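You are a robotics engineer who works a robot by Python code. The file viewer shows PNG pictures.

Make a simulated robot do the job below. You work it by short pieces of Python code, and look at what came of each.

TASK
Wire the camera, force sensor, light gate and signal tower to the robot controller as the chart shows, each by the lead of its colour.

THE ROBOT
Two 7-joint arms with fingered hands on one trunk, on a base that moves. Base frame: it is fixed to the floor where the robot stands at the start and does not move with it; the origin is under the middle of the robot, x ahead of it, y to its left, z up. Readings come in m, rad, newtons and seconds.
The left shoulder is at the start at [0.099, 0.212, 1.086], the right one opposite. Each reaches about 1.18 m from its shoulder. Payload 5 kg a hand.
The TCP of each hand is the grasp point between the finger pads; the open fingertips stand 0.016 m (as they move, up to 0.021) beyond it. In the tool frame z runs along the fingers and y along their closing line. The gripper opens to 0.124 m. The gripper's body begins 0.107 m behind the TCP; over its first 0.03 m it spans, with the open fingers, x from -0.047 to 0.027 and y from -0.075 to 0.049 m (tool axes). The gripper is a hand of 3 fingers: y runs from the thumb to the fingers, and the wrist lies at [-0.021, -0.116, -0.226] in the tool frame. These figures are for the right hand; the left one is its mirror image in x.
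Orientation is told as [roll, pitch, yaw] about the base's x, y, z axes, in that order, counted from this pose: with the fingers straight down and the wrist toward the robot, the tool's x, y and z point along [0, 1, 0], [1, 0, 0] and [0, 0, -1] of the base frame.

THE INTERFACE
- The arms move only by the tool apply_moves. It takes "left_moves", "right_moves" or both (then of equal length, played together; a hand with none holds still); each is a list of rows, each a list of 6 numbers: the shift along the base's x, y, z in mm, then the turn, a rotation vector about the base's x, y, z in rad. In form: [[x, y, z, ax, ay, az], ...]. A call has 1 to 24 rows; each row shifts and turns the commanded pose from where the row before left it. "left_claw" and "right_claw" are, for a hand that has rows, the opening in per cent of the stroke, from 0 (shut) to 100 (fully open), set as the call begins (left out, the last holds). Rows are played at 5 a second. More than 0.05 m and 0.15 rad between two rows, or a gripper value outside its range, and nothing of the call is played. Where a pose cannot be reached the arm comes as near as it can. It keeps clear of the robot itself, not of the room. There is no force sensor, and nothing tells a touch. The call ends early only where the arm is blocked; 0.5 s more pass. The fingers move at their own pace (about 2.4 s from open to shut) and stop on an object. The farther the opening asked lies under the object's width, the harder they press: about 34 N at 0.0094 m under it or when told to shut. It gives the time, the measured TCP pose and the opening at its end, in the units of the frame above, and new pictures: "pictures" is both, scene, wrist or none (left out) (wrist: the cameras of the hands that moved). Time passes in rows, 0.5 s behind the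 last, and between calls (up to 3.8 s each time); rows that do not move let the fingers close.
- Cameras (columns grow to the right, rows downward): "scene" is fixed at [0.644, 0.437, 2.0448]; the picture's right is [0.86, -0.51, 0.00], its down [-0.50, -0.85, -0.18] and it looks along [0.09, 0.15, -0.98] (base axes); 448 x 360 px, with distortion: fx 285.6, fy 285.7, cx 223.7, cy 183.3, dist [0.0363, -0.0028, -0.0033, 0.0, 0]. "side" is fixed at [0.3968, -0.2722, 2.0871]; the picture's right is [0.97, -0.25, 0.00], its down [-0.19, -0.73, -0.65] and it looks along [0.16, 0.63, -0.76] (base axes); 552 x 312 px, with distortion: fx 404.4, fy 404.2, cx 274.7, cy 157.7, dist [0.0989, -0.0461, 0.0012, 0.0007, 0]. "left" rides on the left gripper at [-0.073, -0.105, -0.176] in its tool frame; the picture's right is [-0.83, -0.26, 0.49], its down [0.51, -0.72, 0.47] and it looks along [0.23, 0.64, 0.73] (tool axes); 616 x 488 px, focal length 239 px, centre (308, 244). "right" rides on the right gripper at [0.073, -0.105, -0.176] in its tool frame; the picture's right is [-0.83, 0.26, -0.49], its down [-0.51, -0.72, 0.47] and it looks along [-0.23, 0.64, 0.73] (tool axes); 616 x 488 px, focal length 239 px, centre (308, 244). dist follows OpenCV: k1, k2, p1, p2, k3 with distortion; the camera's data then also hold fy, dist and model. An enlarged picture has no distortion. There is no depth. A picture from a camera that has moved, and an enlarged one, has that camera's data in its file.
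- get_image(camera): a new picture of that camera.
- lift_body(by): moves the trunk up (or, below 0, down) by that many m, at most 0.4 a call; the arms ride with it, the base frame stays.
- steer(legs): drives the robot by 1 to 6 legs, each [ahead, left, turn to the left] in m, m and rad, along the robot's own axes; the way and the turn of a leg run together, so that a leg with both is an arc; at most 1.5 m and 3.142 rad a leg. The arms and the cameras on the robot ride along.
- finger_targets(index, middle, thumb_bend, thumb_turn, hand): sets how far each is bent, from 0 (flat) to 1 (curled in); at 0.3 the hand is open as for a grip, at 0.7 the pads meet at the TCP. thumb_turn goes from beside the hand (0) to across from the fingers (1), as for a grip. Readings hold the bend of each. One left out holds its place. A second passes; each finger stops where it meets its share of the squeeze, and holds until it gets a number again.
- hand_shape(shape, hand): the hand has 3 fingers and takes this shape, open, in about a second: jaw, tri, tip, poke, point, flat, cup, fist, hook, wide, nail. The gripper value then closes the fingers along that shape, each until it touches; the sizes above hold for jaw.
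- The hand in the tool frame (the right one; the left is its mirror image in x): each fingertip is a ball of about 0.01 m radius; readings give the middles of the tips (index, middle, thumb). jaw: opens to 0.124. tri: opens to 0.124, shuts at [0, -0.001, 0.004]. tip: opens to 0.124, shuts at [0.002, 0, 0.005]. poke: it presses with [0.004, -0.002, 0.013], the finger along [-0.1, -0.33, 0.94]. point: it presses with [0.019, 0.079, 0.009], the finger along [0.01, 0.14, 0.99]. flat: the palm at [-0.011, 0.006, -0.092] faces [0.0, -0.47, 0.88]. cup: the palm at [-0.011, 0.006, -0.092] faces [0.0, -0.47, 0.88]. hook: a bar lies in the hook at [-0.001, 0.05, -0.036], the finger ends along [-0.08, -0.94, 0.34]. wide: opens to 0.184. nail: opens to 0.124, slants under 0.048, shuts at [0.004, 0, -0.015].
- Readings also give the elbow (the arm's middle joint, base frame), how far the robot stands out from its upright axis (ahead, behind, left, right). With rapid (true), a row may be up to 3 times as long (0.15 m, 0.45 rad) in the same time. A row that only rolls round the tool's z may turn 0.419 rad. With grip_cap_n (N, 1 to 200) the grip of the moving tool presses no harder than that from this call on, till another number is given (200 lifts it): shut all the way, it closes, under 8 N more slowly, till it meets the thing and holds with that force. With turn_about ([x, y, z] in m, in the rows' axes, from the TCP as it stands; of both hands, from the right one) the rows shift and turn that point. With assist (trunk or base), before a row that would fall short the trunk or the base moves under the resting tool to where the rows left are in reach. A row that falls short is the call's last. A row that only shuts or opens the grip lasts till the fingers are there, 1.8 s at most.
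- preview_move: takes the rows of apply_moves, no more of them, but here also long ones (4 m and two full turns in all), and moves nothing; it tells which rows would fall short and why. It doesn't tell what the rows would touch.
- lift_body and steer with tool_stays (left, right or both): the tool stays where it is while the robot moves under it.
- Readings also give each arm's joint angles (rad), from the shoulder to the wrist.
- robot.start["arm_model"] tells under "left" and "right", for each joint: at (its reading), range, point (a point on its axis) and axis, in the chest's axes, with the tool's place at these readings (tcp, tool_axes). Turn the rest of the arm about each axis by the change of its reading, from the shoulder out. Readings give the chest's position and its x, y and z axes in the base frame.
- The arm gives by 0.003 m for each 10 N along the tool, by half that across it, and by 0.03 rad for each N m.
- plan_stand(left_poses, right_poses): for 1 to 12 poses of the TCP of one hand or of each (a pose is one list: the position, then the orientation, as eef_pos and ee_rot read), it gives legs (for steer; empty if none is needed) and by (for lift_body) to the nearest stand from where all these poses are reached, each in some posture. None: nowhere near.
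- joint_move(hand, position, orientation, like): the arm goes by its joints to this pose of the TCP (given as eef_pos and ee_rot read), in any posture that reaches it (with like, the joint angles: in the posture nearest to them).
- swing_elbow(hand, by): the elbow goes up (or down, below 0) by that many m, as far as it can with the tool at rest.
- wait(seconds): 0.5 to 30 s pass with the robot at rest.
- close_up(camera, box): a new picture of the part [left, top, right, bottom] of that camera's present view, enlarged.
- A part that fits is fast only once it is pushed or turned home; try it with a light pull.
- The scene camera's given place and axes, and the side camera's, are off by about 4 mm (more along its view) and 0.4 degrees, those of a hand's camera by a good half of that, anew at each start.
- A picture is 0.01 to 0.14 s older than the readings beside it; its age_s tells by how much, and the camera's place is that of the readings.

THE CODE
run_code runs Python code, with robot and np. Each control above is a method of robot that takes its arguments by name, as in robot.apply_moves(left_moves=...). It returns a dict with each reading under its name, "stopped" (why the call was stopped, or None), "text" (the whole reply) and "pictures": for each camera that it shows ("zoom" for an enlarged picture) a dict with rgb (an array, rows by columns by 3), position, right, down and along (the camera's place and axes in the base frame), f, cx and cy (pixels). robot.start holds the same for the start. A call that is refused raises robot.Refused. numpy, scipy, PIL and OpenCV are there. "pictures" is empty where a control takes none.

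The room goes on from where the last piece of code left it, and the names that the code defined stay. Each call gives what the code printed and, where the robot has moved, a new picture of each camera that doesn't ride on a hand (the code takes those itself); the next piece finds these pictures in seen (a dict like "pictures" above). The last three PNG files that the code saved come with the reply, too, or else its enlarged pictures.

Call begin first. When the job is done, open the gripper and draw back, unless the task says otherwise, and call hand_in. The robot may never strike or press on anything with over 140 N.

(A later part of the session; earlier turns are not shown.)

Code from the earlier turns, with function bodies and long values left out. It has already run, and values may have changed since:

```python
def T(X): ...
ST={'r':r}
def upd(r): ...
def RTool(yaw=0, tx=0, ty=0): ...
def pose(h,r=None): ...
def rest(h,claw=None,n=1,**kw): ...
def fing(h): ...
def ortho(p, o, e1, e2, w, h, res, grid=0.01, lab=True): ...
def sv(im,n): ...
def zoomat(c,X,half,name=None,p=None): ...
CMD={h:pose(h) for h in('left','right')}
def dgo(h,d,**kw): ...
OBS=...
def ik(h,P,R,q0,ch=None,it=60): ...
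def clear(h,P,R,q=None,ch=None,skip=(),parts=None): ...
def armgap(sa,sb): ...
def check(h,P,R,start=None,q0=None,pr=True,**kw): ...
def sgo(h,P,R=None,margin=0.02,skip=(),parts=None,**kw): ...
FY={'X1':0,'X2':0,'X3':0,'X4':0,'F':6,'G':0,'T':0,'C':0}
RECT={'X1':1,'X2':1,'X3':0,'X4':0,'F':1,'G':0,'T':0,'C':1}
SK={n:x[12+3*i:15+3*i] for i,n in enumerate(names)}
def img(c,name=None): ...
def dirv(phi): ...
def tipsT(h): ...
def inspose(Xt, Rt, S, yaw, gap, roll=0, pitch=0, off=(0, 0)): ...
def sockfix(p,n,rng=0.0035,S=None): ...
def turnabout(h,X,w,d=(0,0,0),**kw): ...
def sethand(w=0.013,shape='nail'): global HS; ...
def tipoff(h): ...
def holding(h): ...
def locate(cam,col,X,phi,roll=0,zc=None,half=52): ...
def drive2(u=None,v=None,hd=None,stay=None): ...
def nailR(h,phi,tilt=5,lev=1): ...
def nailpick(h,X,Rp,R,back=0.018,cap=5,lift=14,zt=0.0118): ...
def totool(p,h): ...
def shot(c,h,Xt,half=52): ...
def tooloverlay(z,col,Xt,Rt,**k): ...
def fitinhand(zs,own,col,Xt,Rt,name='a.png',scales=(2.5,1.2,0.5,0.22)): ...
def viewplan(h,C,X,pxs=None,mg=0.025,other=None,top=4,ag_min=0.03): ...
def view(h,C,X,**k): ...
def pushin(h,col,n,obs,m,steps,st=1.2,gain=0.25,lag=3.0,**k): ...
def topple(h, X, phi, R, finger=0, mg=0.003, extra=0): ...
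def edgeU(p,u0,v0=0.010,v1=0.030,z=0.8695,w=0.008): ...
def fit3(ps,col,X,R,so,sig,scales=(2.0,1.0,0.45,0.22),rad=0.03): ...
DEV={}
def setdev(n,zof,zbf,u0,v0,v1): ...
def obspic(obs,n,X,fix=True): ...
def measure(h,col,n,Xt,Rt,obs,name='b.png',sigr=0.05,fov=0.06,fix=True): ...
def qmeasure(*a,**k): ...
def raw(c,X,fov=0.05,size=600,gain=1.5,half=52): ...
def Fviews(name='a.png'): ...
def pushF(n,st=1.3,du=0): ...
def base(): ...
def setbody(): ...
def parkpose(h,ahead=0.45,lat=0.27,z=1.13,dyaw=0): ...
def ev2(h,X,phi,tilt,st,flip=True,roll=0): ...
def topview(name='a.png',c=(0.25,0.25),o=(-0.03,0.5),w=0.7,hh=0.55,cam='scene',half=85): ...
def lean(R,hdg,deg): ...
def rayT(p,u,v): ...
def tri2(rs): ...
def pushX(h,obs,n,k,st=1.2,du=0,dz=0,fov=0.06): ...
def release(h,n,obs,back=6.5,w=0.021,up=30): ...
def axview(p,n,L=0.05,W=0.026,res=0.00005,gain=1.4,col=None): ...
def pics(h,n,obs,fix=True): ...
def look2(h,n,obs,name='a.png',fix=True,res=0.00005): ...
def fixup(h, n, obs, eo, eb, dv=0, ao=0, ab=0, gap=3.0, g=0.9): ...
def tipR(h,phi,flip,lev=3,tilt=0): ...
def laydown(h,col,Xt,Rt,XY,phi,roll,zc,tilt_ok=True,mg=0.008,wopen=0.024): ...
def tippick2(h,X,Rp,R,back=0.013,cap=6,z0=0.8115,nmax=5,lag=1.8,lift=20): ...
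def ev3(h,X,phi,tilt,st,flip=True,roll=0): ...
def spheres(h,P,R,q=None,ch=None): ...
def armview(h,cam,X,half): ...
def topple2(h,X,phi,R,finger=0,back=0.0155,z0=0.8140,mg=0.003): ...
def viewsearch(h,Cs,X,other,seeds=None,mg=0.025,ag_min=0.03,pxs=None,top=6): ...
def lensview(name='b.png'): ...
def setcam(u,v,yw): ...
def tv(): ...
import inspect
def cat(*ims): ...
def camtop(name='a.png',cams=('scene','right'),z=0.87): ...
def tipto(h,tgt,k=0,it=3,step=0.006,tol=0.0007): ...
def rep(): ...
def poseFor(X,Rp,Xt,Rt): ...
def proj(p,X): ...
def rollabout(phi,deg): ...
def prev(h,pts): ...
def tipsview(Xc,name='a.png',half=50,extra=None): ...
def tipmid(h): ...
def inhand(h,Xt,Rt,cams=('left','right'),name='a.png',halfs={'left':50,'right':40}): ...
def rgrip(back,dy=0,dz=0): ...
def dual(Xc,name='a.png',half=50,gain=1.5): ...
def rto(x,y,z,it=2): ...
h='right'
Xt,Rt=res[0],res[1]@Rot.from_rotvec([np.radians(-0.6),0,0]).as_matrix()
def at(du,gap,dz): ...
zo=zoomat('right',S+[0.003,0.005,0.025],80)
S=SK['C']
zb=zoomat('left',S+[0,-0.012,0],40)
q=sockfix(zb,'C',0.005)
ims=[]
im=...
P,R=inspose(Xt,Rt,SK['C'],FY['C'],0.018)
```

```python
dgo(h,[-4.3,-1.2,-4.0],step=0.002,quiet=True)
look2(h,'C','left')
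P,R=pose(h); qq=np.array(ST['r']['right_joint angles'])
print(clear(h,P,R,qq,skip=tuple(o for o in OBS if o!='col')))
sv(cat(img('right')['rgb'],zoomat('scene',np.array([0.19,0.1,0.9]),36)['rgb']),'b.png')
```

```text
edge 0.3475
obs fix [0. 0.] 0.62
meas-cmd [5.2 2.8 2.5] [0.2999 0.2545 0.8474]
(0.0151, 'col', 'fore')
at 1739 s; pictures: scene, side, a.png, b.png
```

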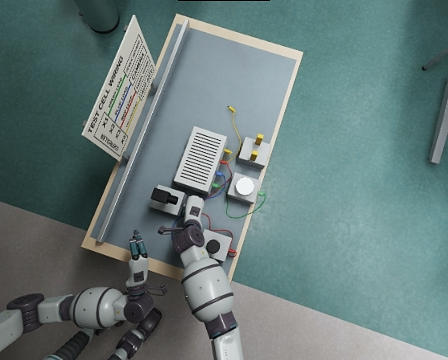

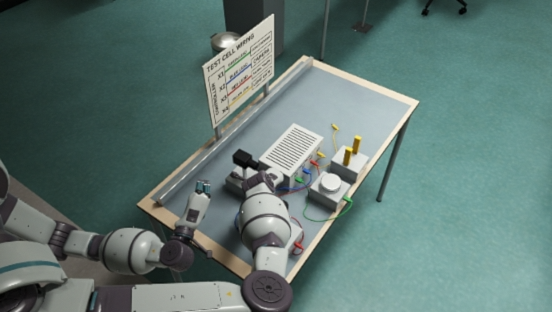

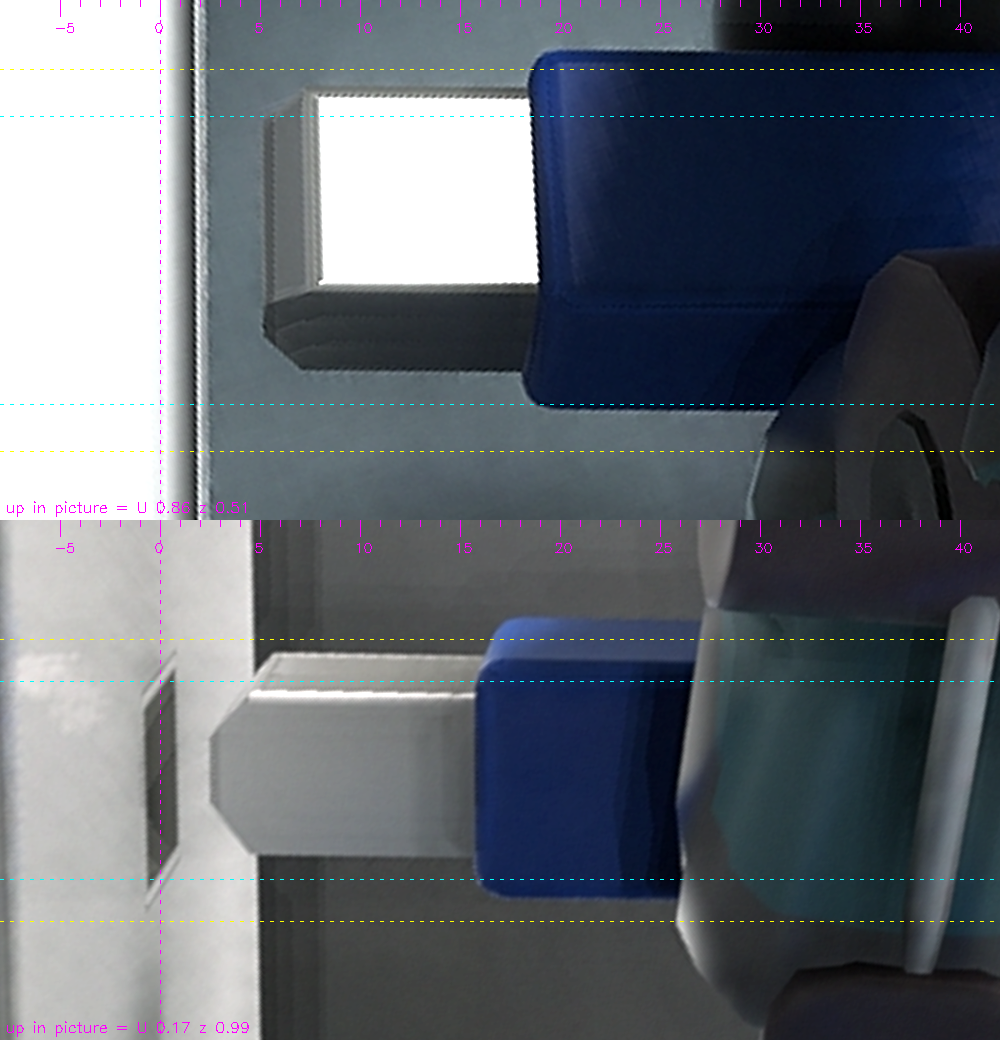

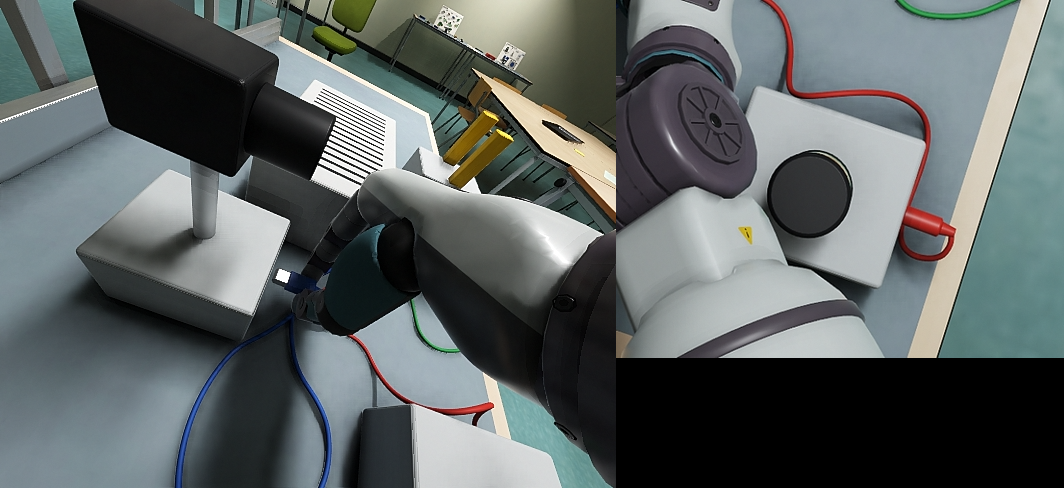

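```python
dgo(h,[-1.1,1.5,-1.1],step=0.002,quiet=True)
look2(h,'C','left')
```

```text
edge 0.3471
obs fix [ 0.1 -0.2] 0.57
meas-cmd [5.4 2.6 0.5] [0.2991 0.2559 0.8443]
at 1740 s; pictures: scene, side, a.png
```

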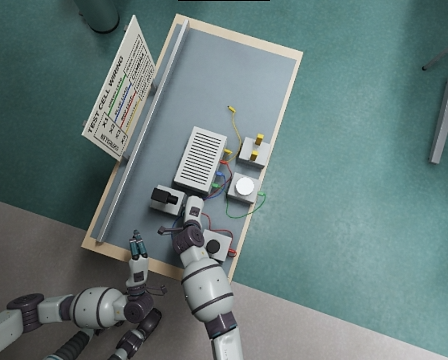

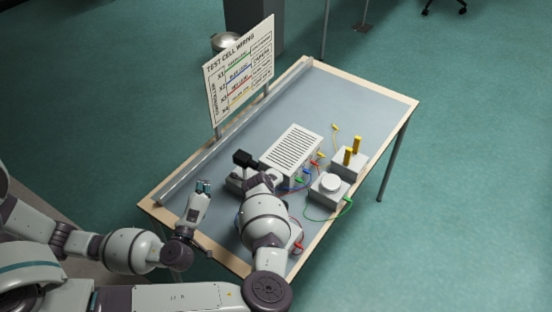

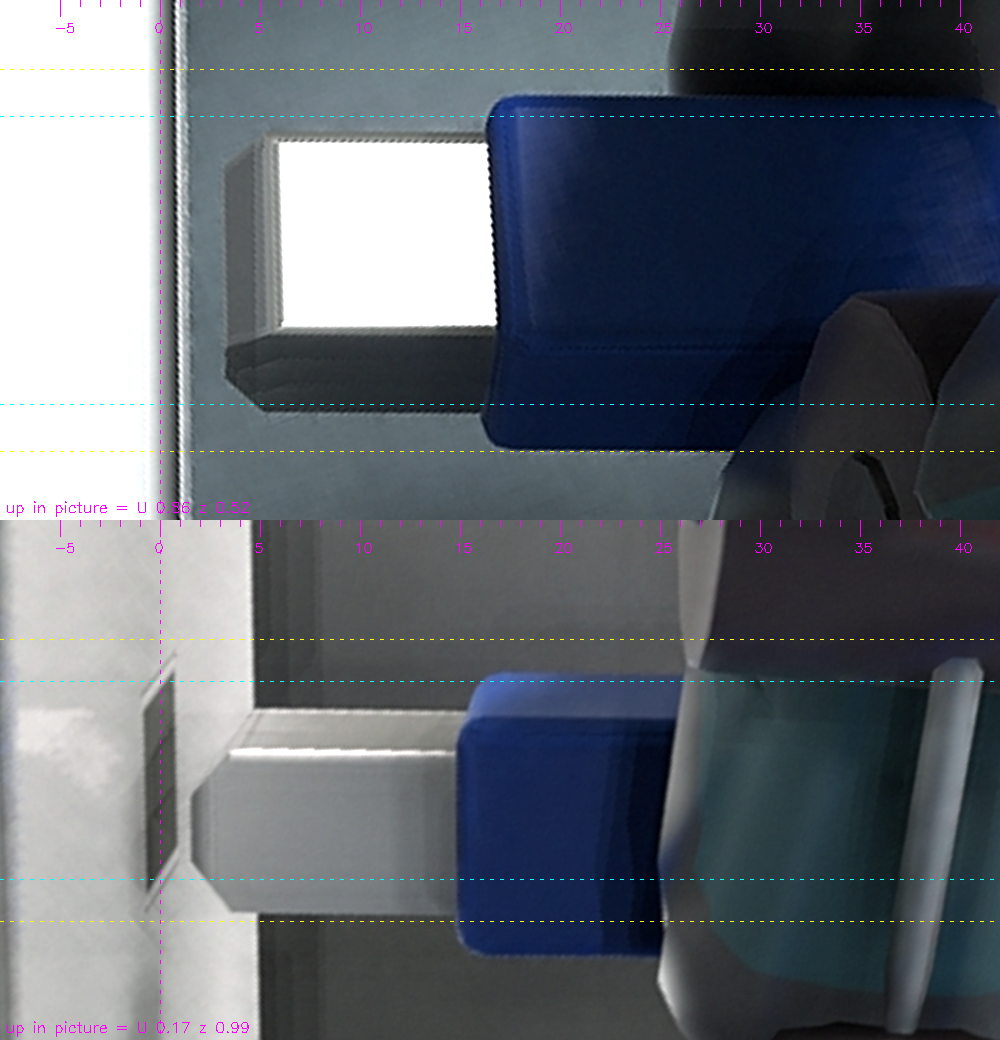

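```python
dgo(h,[-0.2,1.6,1.2],step=0.002,quiet=True)
look2(h,'C','left')
```

```text
edge 0.3487
obs fix [-0.2  0.5] 0.45
meas-cmd [5.  1.5 1.7] [0.2984 0.2563 0.8467]
at 1741 s; pictures: scene, side, a.png
```

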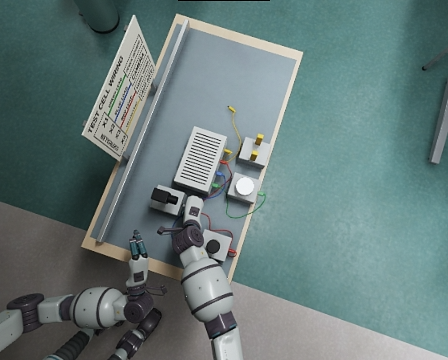

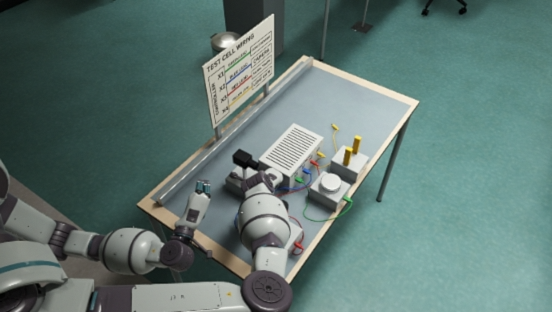

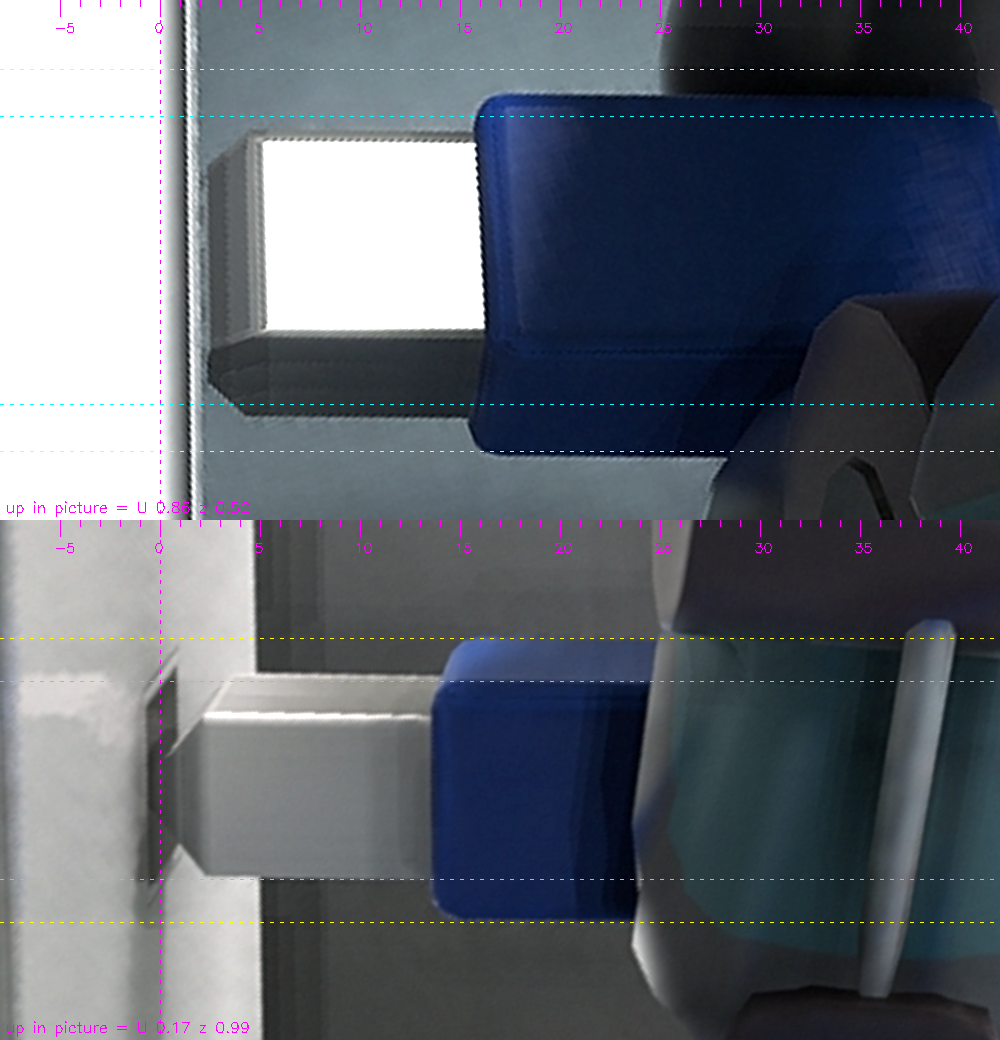

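```python
dgo(h,[0.7,1.5,-0.2],step=0.002,quiet=True)
look2(h,'C','left')
```

```text
edge 0.3479
obs fix [-0.1  0.4] 0.4
meas-cmd [4.8 0.8 0.8] [0.299  0.2572 0.8456]
at 1742 s; pictures: scene, side, a.png
```

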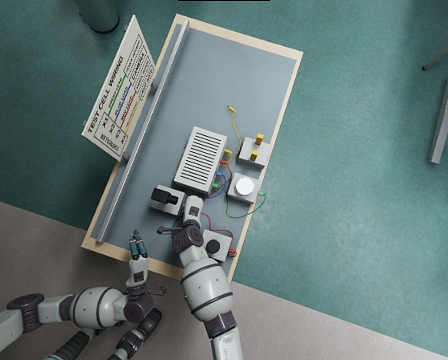

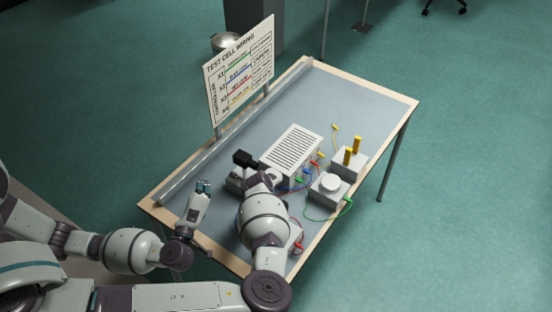

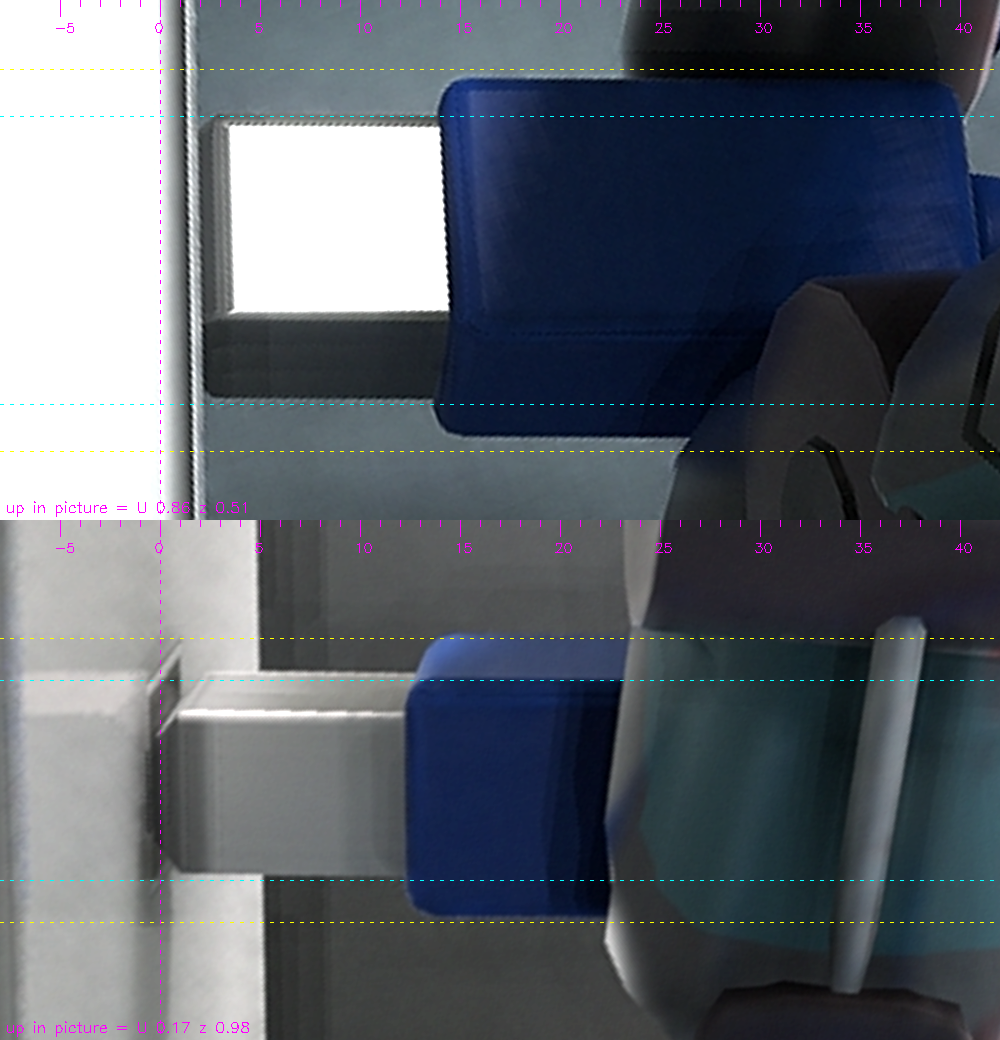

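```python
n='C'
pushX(h,'left',n,3,1.3)
look2(h,n,'left')
```

```text
0 meas-cmd [4.3 1.  2.4] [0.2985 0.2587 0.8472] [[3.5, 15.2, 5.1], [1.0, -15.4, 2.6]]
1 meas-cmd [5.1 1.2 2. ] [0.2992 0.2601 0.8468] [[3.5, 15.2, 5.1], [1.0, -15.4, 2.6]]
2 meas-cmd [4.2 1.1 0.7] [0.2983 0.2614 0.8455] [[3.5, 15.2, 5.1], [1.0, -15.4, 2.6]]
edge 0.3453
obs fix [-0.4  1.1] 0.46
meas-cmd [4.2 1.1 0.7] [0.2983 0.2614 0.8455]
at 1743 s; pictures: scene, side, a.png
```

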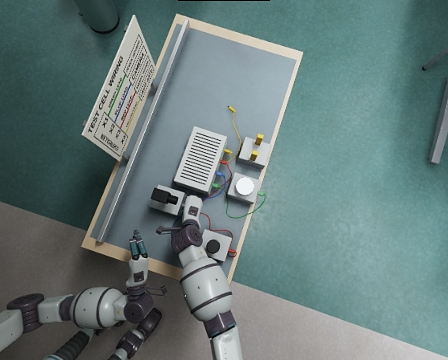

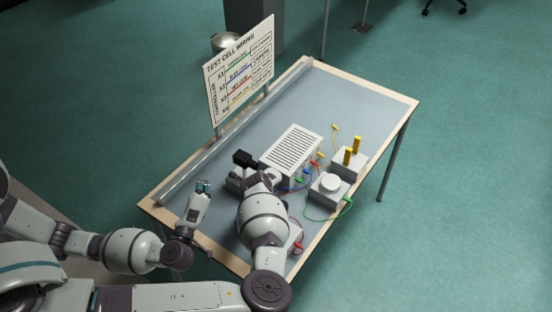

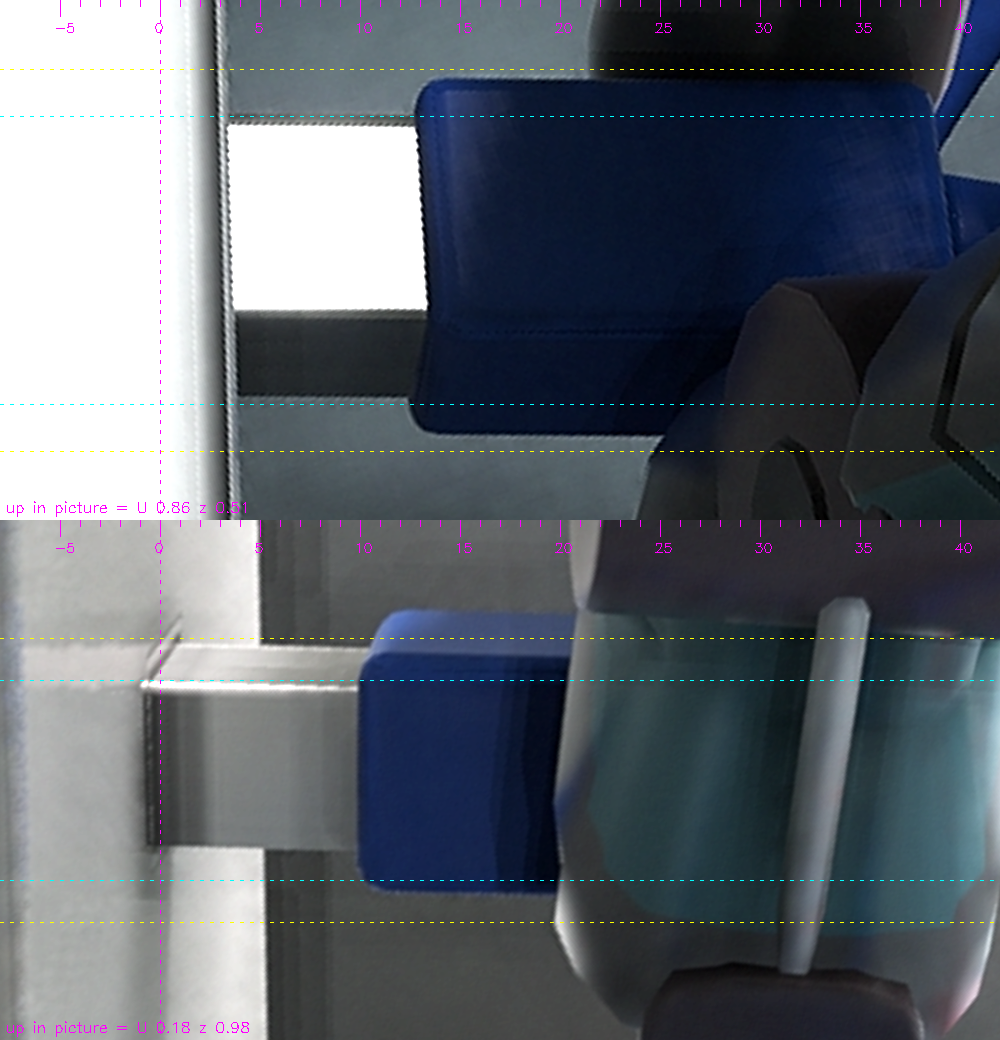

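```python
rest(h,0,grip_cap_n=18)
pushX(h,'left',n,4,1.3)
print(tipsT(h))
look2(h,n,'left',fix=False)
```

```text
0 meas-cmd [4.6 0.5 2.6] [0.2986 0.2621 0.8474] [[3.0, 14.6, 5.2], [0.0, -13.9, 3.0]]
1 meas-cmd [4.9 0.2 2. ] [0.299  0.2631 0.8468] [[3.0, 14.6, 5.2], [0.0, -13.9, 3.0]]
2 meas-cmd [3.6 1.2 1.5] [0.2976 0.2653 0.8463] [[3.0, 14.6, 5.2], [1.4, -14.4, 2.8]]
3 meas-cmd [3.2 0.1 2. ] [0.2972 0.2656 0.8468] [[3.0, 14.6, 5.2], [-0.7, -14.5, 3.1]]
[[0.312  0.2691 0.8425]
 [0.2827 0.2659 0.8433]]
edge 0.3479
meas-cmd [3.2 0.1 2. ] [0.2972 0.2656 0.8468]
at 1746 s; pictures: scene, side, a.png
```

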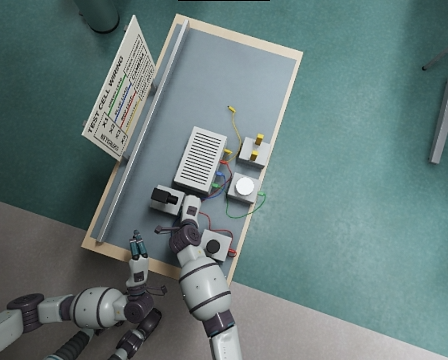

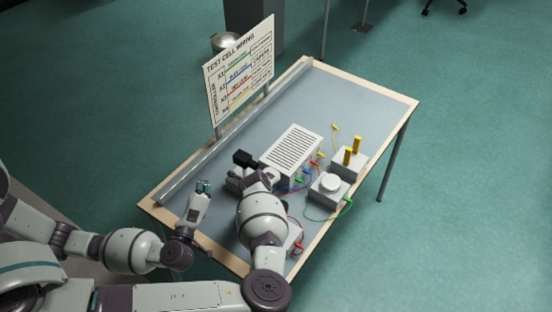

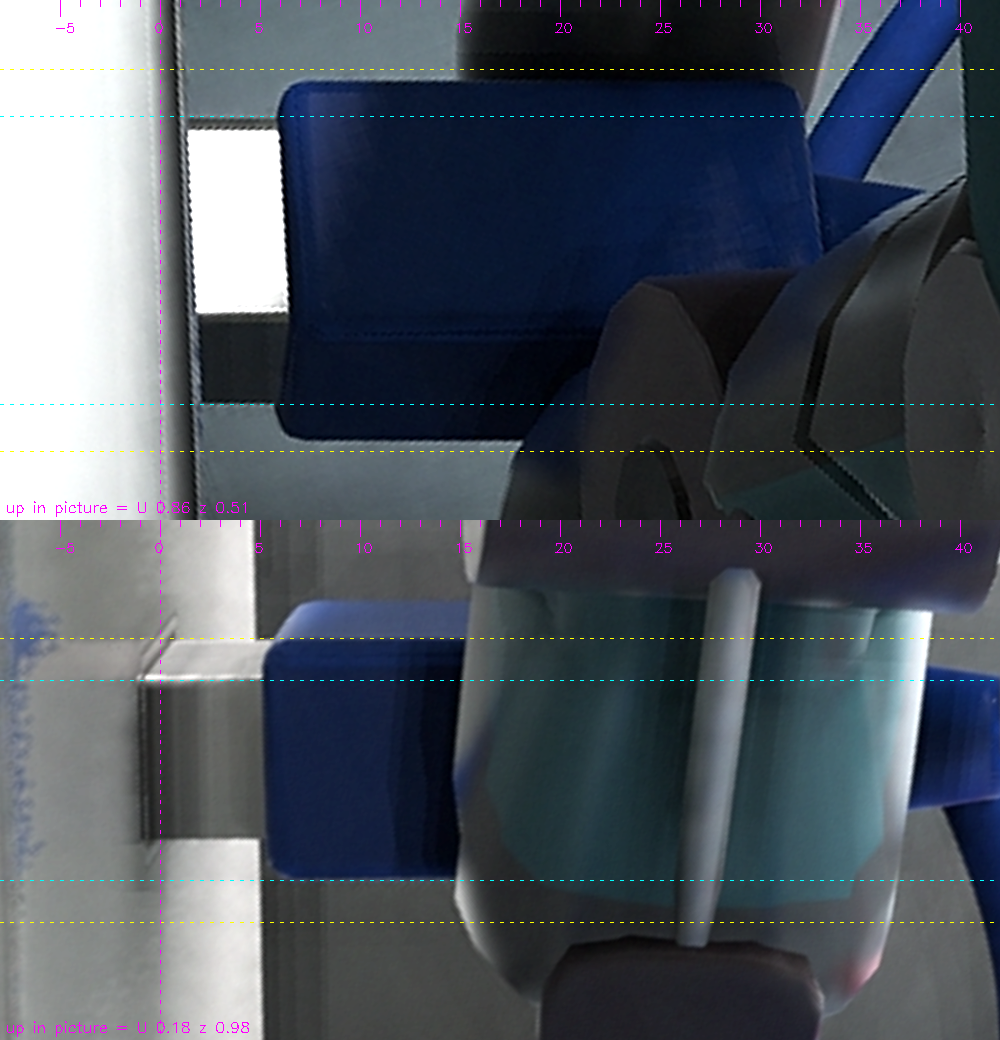

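```python
turnabout(h,tipmid(h),[0,0,np.radians(-1.5)],[0,1.0,0],quiet=True)
pushX(h,'left',n,3,1.3)
print(tipsT(h))
look2(h,n,'left',fix=False)
```

```text
0 meas-cmd [ 4.  -0.1  2.4] [0.2979 0.2677 0.8472] [[3.0, 14.6, 5.2], [-0.7, -14.5, 3.1]]
1 meas-cmd [ 3.6 -0.   2. ] [0.2975 0.269  0.8468] [[3.0, 14.6, 5.2], [-0.7, -14.5, 3.1]]
2 meas-cmd [ 3.2 -1.2  2.4] [0.2971 0.2692 0.8472] [[3.0, 14.6, 5.2], [-0.7, -14.5, 3.1]]
[[0.312  0.2723 0.8429]
 [0.2827 0.2698 0.8437]]
edge 0.3471
meas-cmd [ 3.2 -1.2  2.4] [0.2971 0.2692 0.8472]
at 1748 s; pictures: scene, side, a.png
```

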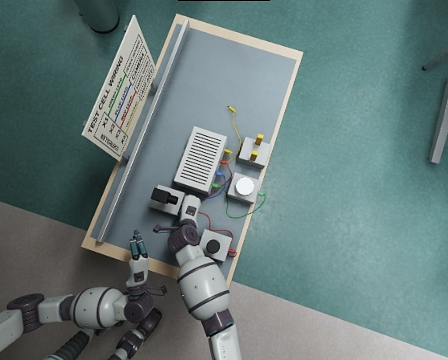

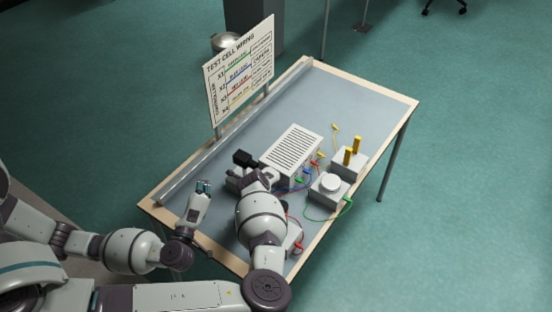

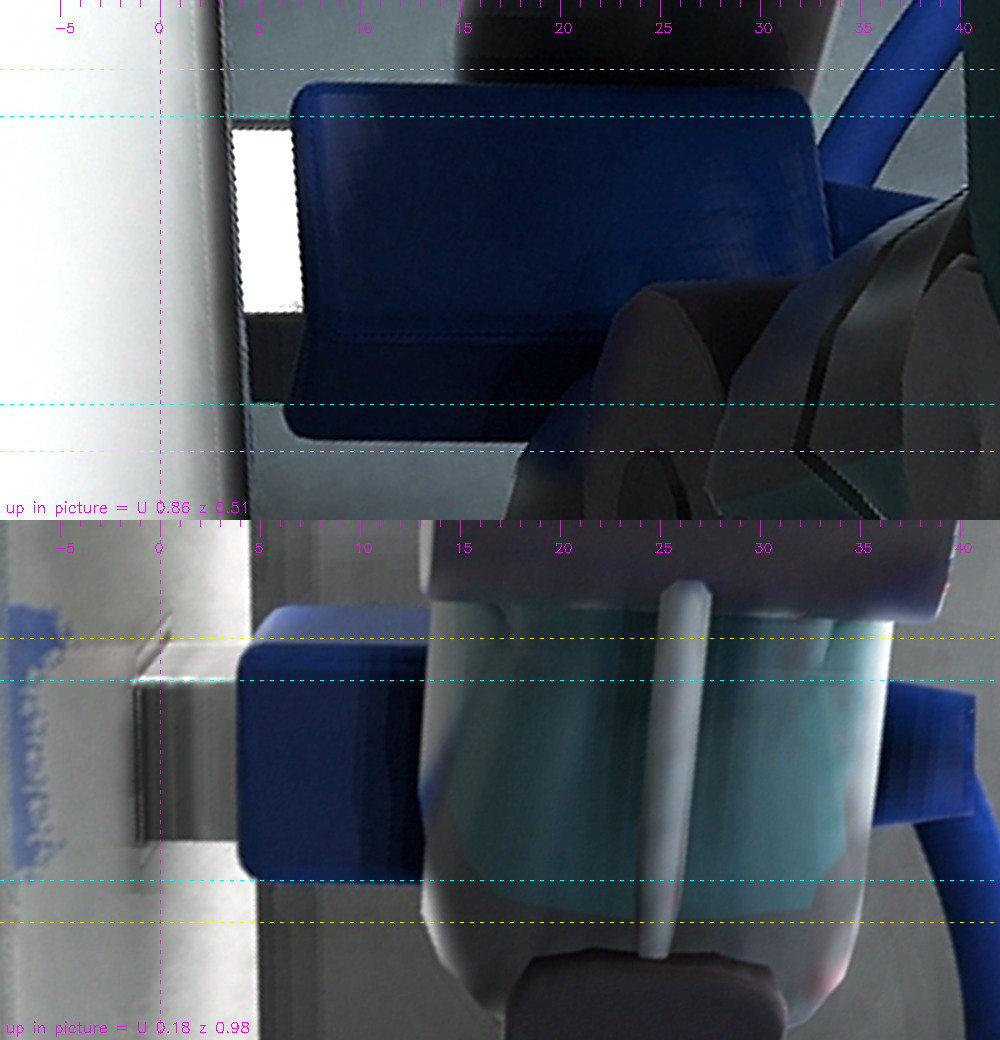

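```python
pushX(h,'left',n,3,1.3)
print(tipsT(h))
look2(h,n,'left',fix=False)
```

```text
0 meas-cmd [ 4.  -3.3  1.4] [0.2979 0.2684 0.8462] [[3.0, 14.6, 5.2], [-0.7, -14.5, 3.1]]
1 meas-cmd [ 4.  -1.7  0.5] [0.2978 0.2712 0.8453] [[3.0, 14.6, 5.2], [-0.9, -14.0, 2.6]]
2 meas-cmd [ 4.  -2.9  0.6] [0.2979 0.2713 0.8454] [[3.0, 14.6, 5.2], [-0.9, -14.0, 2.6]]
[[0.3127 0.2744 0.8411]
 [0.2839 0.2716 0.8424]]
edge 0.348
meas-cmd [ 4.  -2.9  0.6] [0.2979 0.2713 0.8454]
at 1749 s; pictures: scene, side, a.png
```

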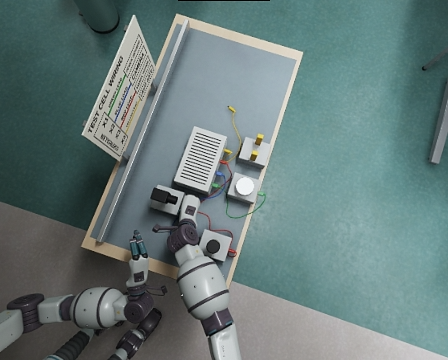

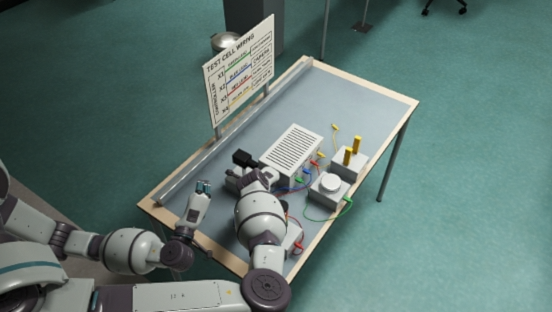

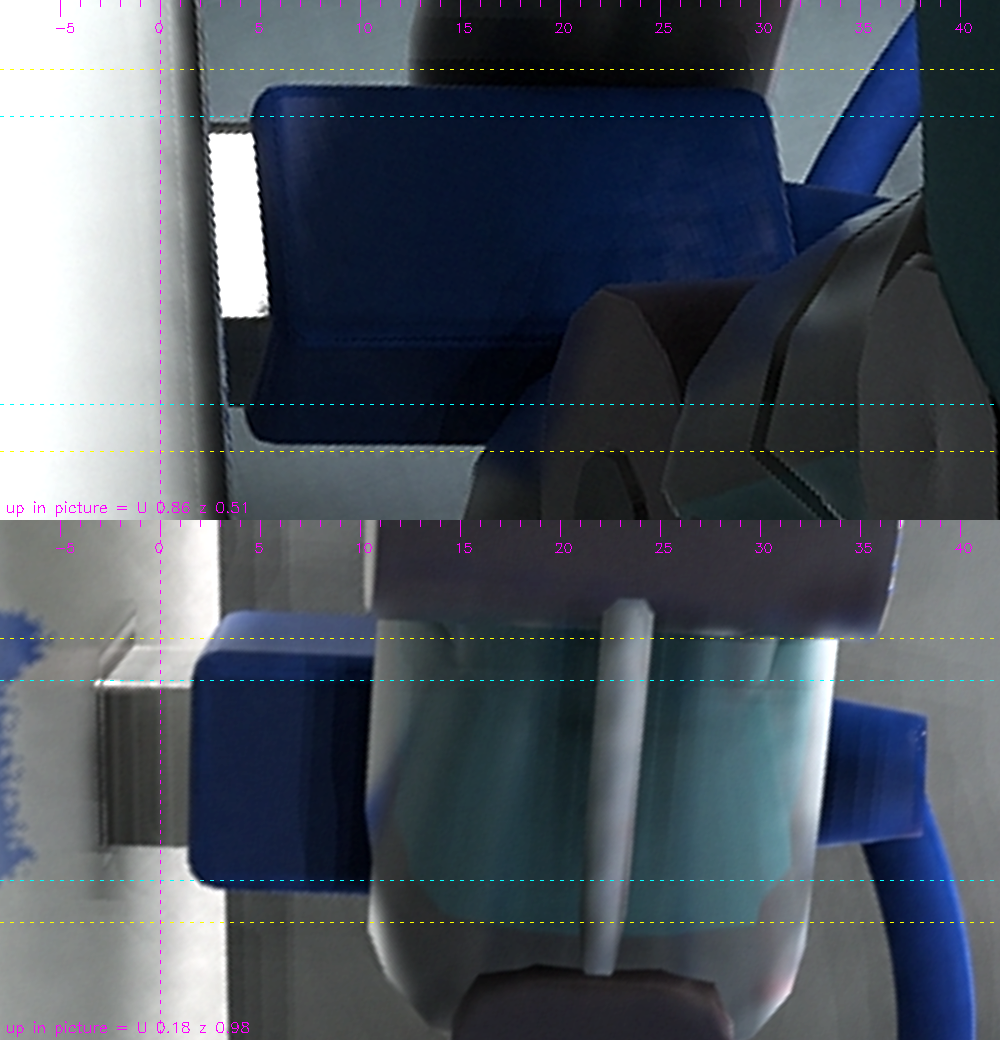

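```python
dgo(h,[0.3,0.3,1.5],step=0.002,quiet=True); print((pose(h)[0]-CMD[h][0])*1000)
pushX(h,'left',n,2,1.0)
print(tipsT(h))
look2(h,n,'left',fix=False)
```

```text
[ 3.4009 -2.4242  1.3033]
0 meas-cmd [ 5.1 -3.4  1.2] [0.2992 0.2721 0.8475] [[3.0, 14.6, 5.2], [-0.1, -13.5, 2.4]]
1 meas-cmd [ 3.8 -2.3  1.5] [0.2979 0.2743 0.8478] [[3.0, 14.6, 5.2], [-0.1, -13.5, 2.4]]
[[0.3128 0.2775 0.8435]
 [0.2845 0.2753 0.8452]]
edge 0.3466
meas-cmd [ 3.8 -2.3  1.5] [0.2979 0.2743 0.8478]
at 1751 s; pictures: scene, side, a.png
```

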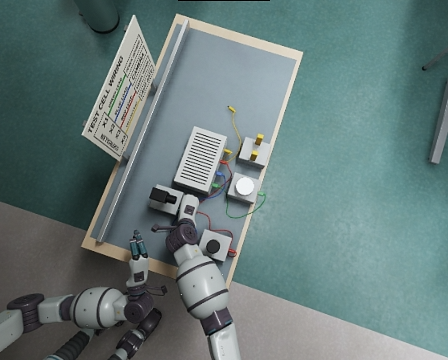

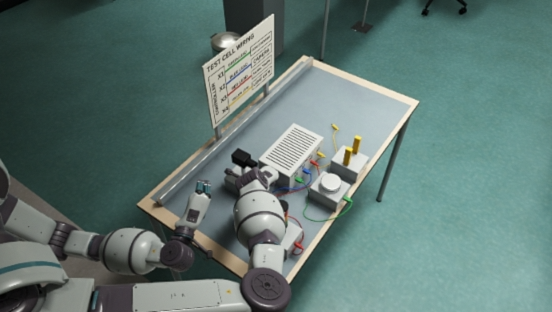

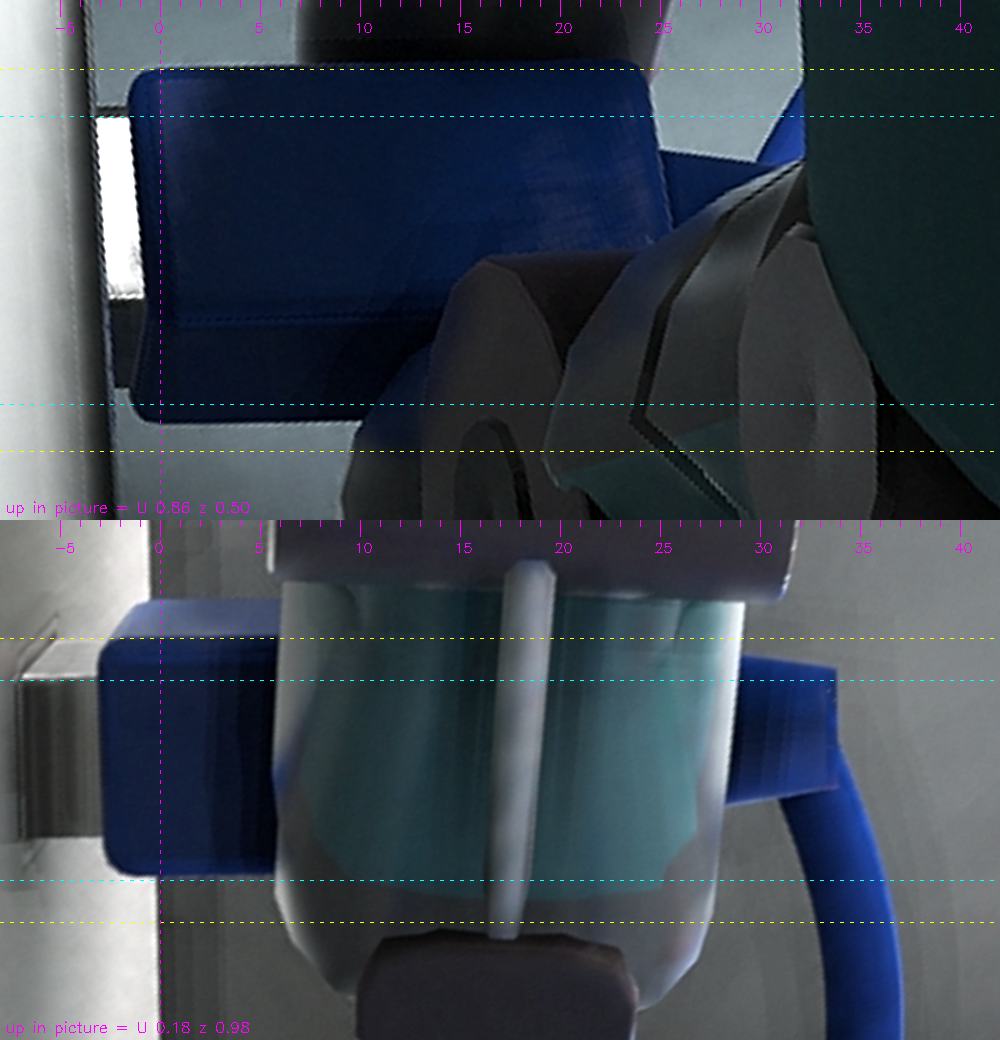

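```python
dgo(h,[0,-3,-0.5],step=0.002,quiet=True)
setcam(0.2985,0.3595,1.0); SK['C']=np.array([0.2996,0.3005,0.845]); OBS['cam']=('box',[0.2985,0.3595,0.835],[0.049,0.059,0.035],1.0)
rest('left',0,n=3,grip_cap_n=20); fing('left')
sethand(0.002,'tip')
P,R=pose('right'); so=spheres('right',P,R,np.array(ST['r']['right_joint angles']))
q0=np.array(ST['r']['left_joint angles'])
mid=np.array([0.292,0.4185+0.0125,0.845])
out=[]
for yaw in [-130,-110,-90,-70]:
  for hd in [0,-20,-40,-60]:
    for dg in [30,45,60]:
        R=lean(RTool(yaw),hd,dg); P=mid-R@tipoff('left')
        q,e=ik('left',P,R,q0,it=100)[:2]
        if e>0.001: continue
        c=clear('left',P,R,q,skip=('cam',)); c2=clear('left',P,R,q,skip=tuple(k for k in OBS if k!='cam'))
        ag=armgap(spheres('left',P,R,q),so)
        out.append((round(min(c[0],ag[0]),3),yaw,hd,dg,c,c2,ag,np.round(q,2)))
for o_ in sorted([o_ for o_ in out if o_[5][2]=='tips'],key=lambda o:-o[0])[:10]: print(o_)
```

```text
tip 0.0002 [0.69, 0.95, 0.7, 1.0] [[-0.0035, 0.0068, 0.0053], [0.0125, -0.0051, -0.0614], [0.0008, -0.0071, 0.003]]
(0.031, -90, -60, 30, (0.0312, 'table', 'tips'), (0.0005, 'cam', 'tips'), (0.09, 'cam', 'cam'), array([ 0.51,  0.49, -0.48,  1.84,  0.1 , -0.9 ,  1.07]))
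(0.03, -90, -60, 45, (0.0298, 'table', 'tips'), (0.0013, 'cam', 'tips'), (0.13, 'tips', 'idx1'), array([ 0.48,  0.6 , -0.58,  1.81, -0.1 , -0.58,  1.5 ]))
(0.03, -70, -60, 45, (0.0303, 'rail', 'fore'), (-0.0012, 'cam', 'tips'), (0.1, 'cam', 'cam'), array([ 0.41,  0.41, -0.4 ,  1.85, -0.06, -0.85,  1.49]))
(0.021, -110, -60, 45, (0.0211, 'rail', 'fore'), (-0.0017, 'cam', 'tips'), (0.127, 'tips', 'idx1'), array([ 0.57,  0.73, -0.73,  1.75, -0.23, -0.3 ,  1.5 ]))
(0.015, -90, -40, 45, (0.0152, 'rail', 'fore'), (0.0015, 'cam', 'tips'), (0.13, 'tips', 'idx1'), array([ 0.45,  0.55, -0.62,  1.83, -0.53, -0.68,  1.63]))
(0.003, -70, -60, 60, (0.0031, 'rail', 'fore'), (-0.0018, 'cam', 'tips'), (0.13, 'tips', 'idx1'), array([ 0.38,  0.5 , -0.48,  1.79, -0.27, -0.55,  1.92]))
(-0.015, -130, -60, 60, (-0.015, 'rail', 'palm'), (-0.0024, 'cam', 'tips'), (0.127, 'tips', 'idx1'), array([ 0.34,  0.25, -0.07,  1.54, -1.19,  0.54,  1.78]))
(-0.018, -110, -60, 60, (-0.0185, 'rail', 'palm'), (-0.0001, 'cam', 'tips'), (0.129, 'tips', 'idx1'), array([ 0.33,  0.41, -0.3 ,  1.64, -1.18,  0.11,  2.18]))
(-0.022, -90, -60, 60, (-0.0224, 'rail', 'fore'), (0.0006, 'cam', 'tips'), (0.131, 'tips', 'idx1'), array([ 0.4 ,  0.56, -0.53,  1.72, -0.62, -0.3 ,  2.05]))
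(-0.025, -70, -40, 60, (-0.0246, 'rail', 'fore'), (-0.0026, 'cam', 'tips'), (0.129, 'tips', 'tips'), array([ 0.38,  0.45, -0.59,  1.77, -0.88, -0.73,  2.22]))
at 1754 s; pictures: scene, side
```

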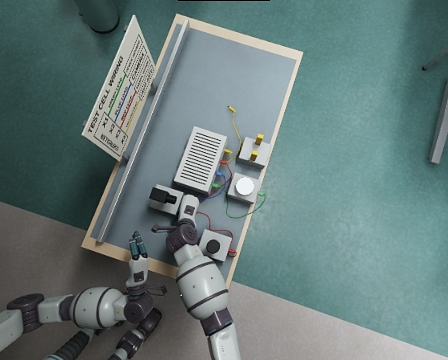

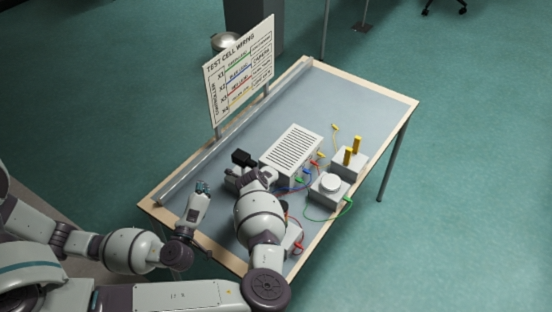

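```python
RLb=lean(RTool(-90),-60,36); Pb=np.array([0.296,0.441,0.843])-RLb@tipoff('left')
way=[(np.array([0.12,0.46,0.97]),CMD['left'][1]),(np.array([0.17,0.47,0.95]),RLb),(Pb+[-0.01,0.015,0.05],RLb),(Pb,RLb)]
prev_=CMD['left']; qq=np.array(ST['r']['left_joint angles']); ok=True
for w_ in way:
    c_=check('left',w_[0],w_[1],start=prev_,q0=qq); prev_=w_; qq=c_[2]; ok&=(c_[0][0]>0.008 and c_[3][0]>0.03)
if ok:
    for w_ in way: sgo('left',w_[0],w_[1],margin=0.006,step=0.015,quiet=True)
    print(tipsT('left'),ST['r']['left_joint angles'])
    sv(cat(img('left')['rgb'],raw('scene',np.array([0.296,0.42,0.85]),fov=0.16,size=600,half=25)),'a.png')
```

```text
check left (0.0882, 'table', 'cam') ikerr 0.0000 arms (0.075, 'idx2', 'cam') q [ 0.36  0.28 -0.88  1.99 -1.57 -1.56  0.95]
check left (0.1033, 'camhead', 'idx1') ikerr 0.0000 arms (0.097, 'idx3', 'cam') q [ 0.29  0.61 -0.37  2.27  0.08 -1.02  1.19]
check left (0.032, 'cam', 'tips') ikerr 0.0000 arms (0.13, 'cam', 'cam') q [ 0.47  0.56 -0.42  1.94  0.15 -0.85  1.13]
check left (0.0107, 'cam', 'tips') ikerr 0.0000 arms (0.116, 'cam', 'cam') q [ 0.46  0.51 -0.45  1.83  0.1  -0.76  1.12]
[[0.3023 0.4407 0.8462]
 [0.2884 0.4452 0.8387]] [0.456, 0.508, -0.442, 1.834, 0.101, -0.756, 1.119]
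at 1765 s; pictures: scene, side, a.png
```

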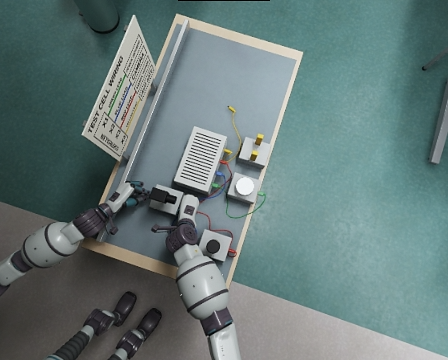

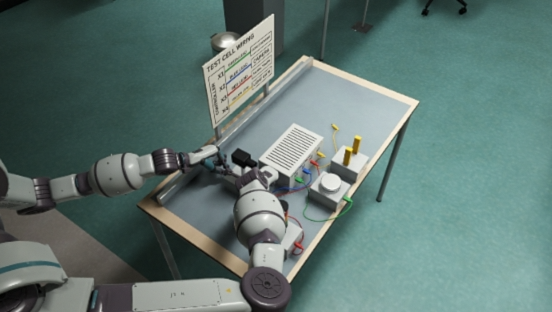

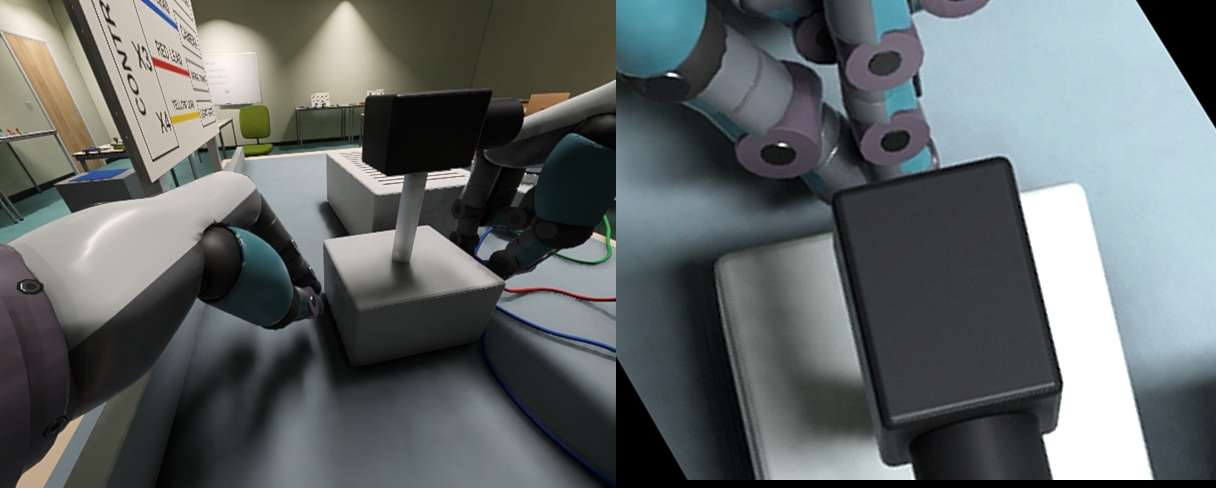

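```python
def lagp(): print('L',np.round((pose('left')[0]-CMD['left'][0])*1000,1),np.round(tipsT('left')[0],4),'R',np.round((pose('right')[0]-CMD['right'][0])*1000,1),np.round(tipsT('right')[:,1],4))
lagp()
dgo('left',[-2,-9,0],step=0.003,quiet=True); lagp()
for i in range(2):
    dgo('left',[0,-2,0],step=0.002,quiet=True); lagp()
def ownview(n,h='right',name='a.png',extra=()):
    zo=zoomat(h,SK[n]-0.015*dirv(90+FY[n]),52)
    im=np.asarray(axview(zo,n))
    sv(cat(im,*extra),name)
ownview('C',extra=[raw('left',np.array([0.298,0.42,0.845]),fov=0.07,size=600)])
```

```text
L [1.1 2.4 1.2] [0.3023 0.4407 0.8462] R [3.1 1.  2.3] [0.2781 0.2777]
L [0.4 3.1 1.2] [0.3013 0.4331 0.847 ] R [2.9 1.5 2.3] [0.2785 0.2771]
L [1.1 2.4 1.9] [0.302  0.4304 0.8477] R [2.9 1.5 2.4] [0.2785 0.2771]
L [0.5 3.2 2.1] [0.3014 0.4292 0.8479] R [2.7 1.4 0.9] [0.2784 0.2773]
at 1770 s; pictures: scene, side, a.png
```

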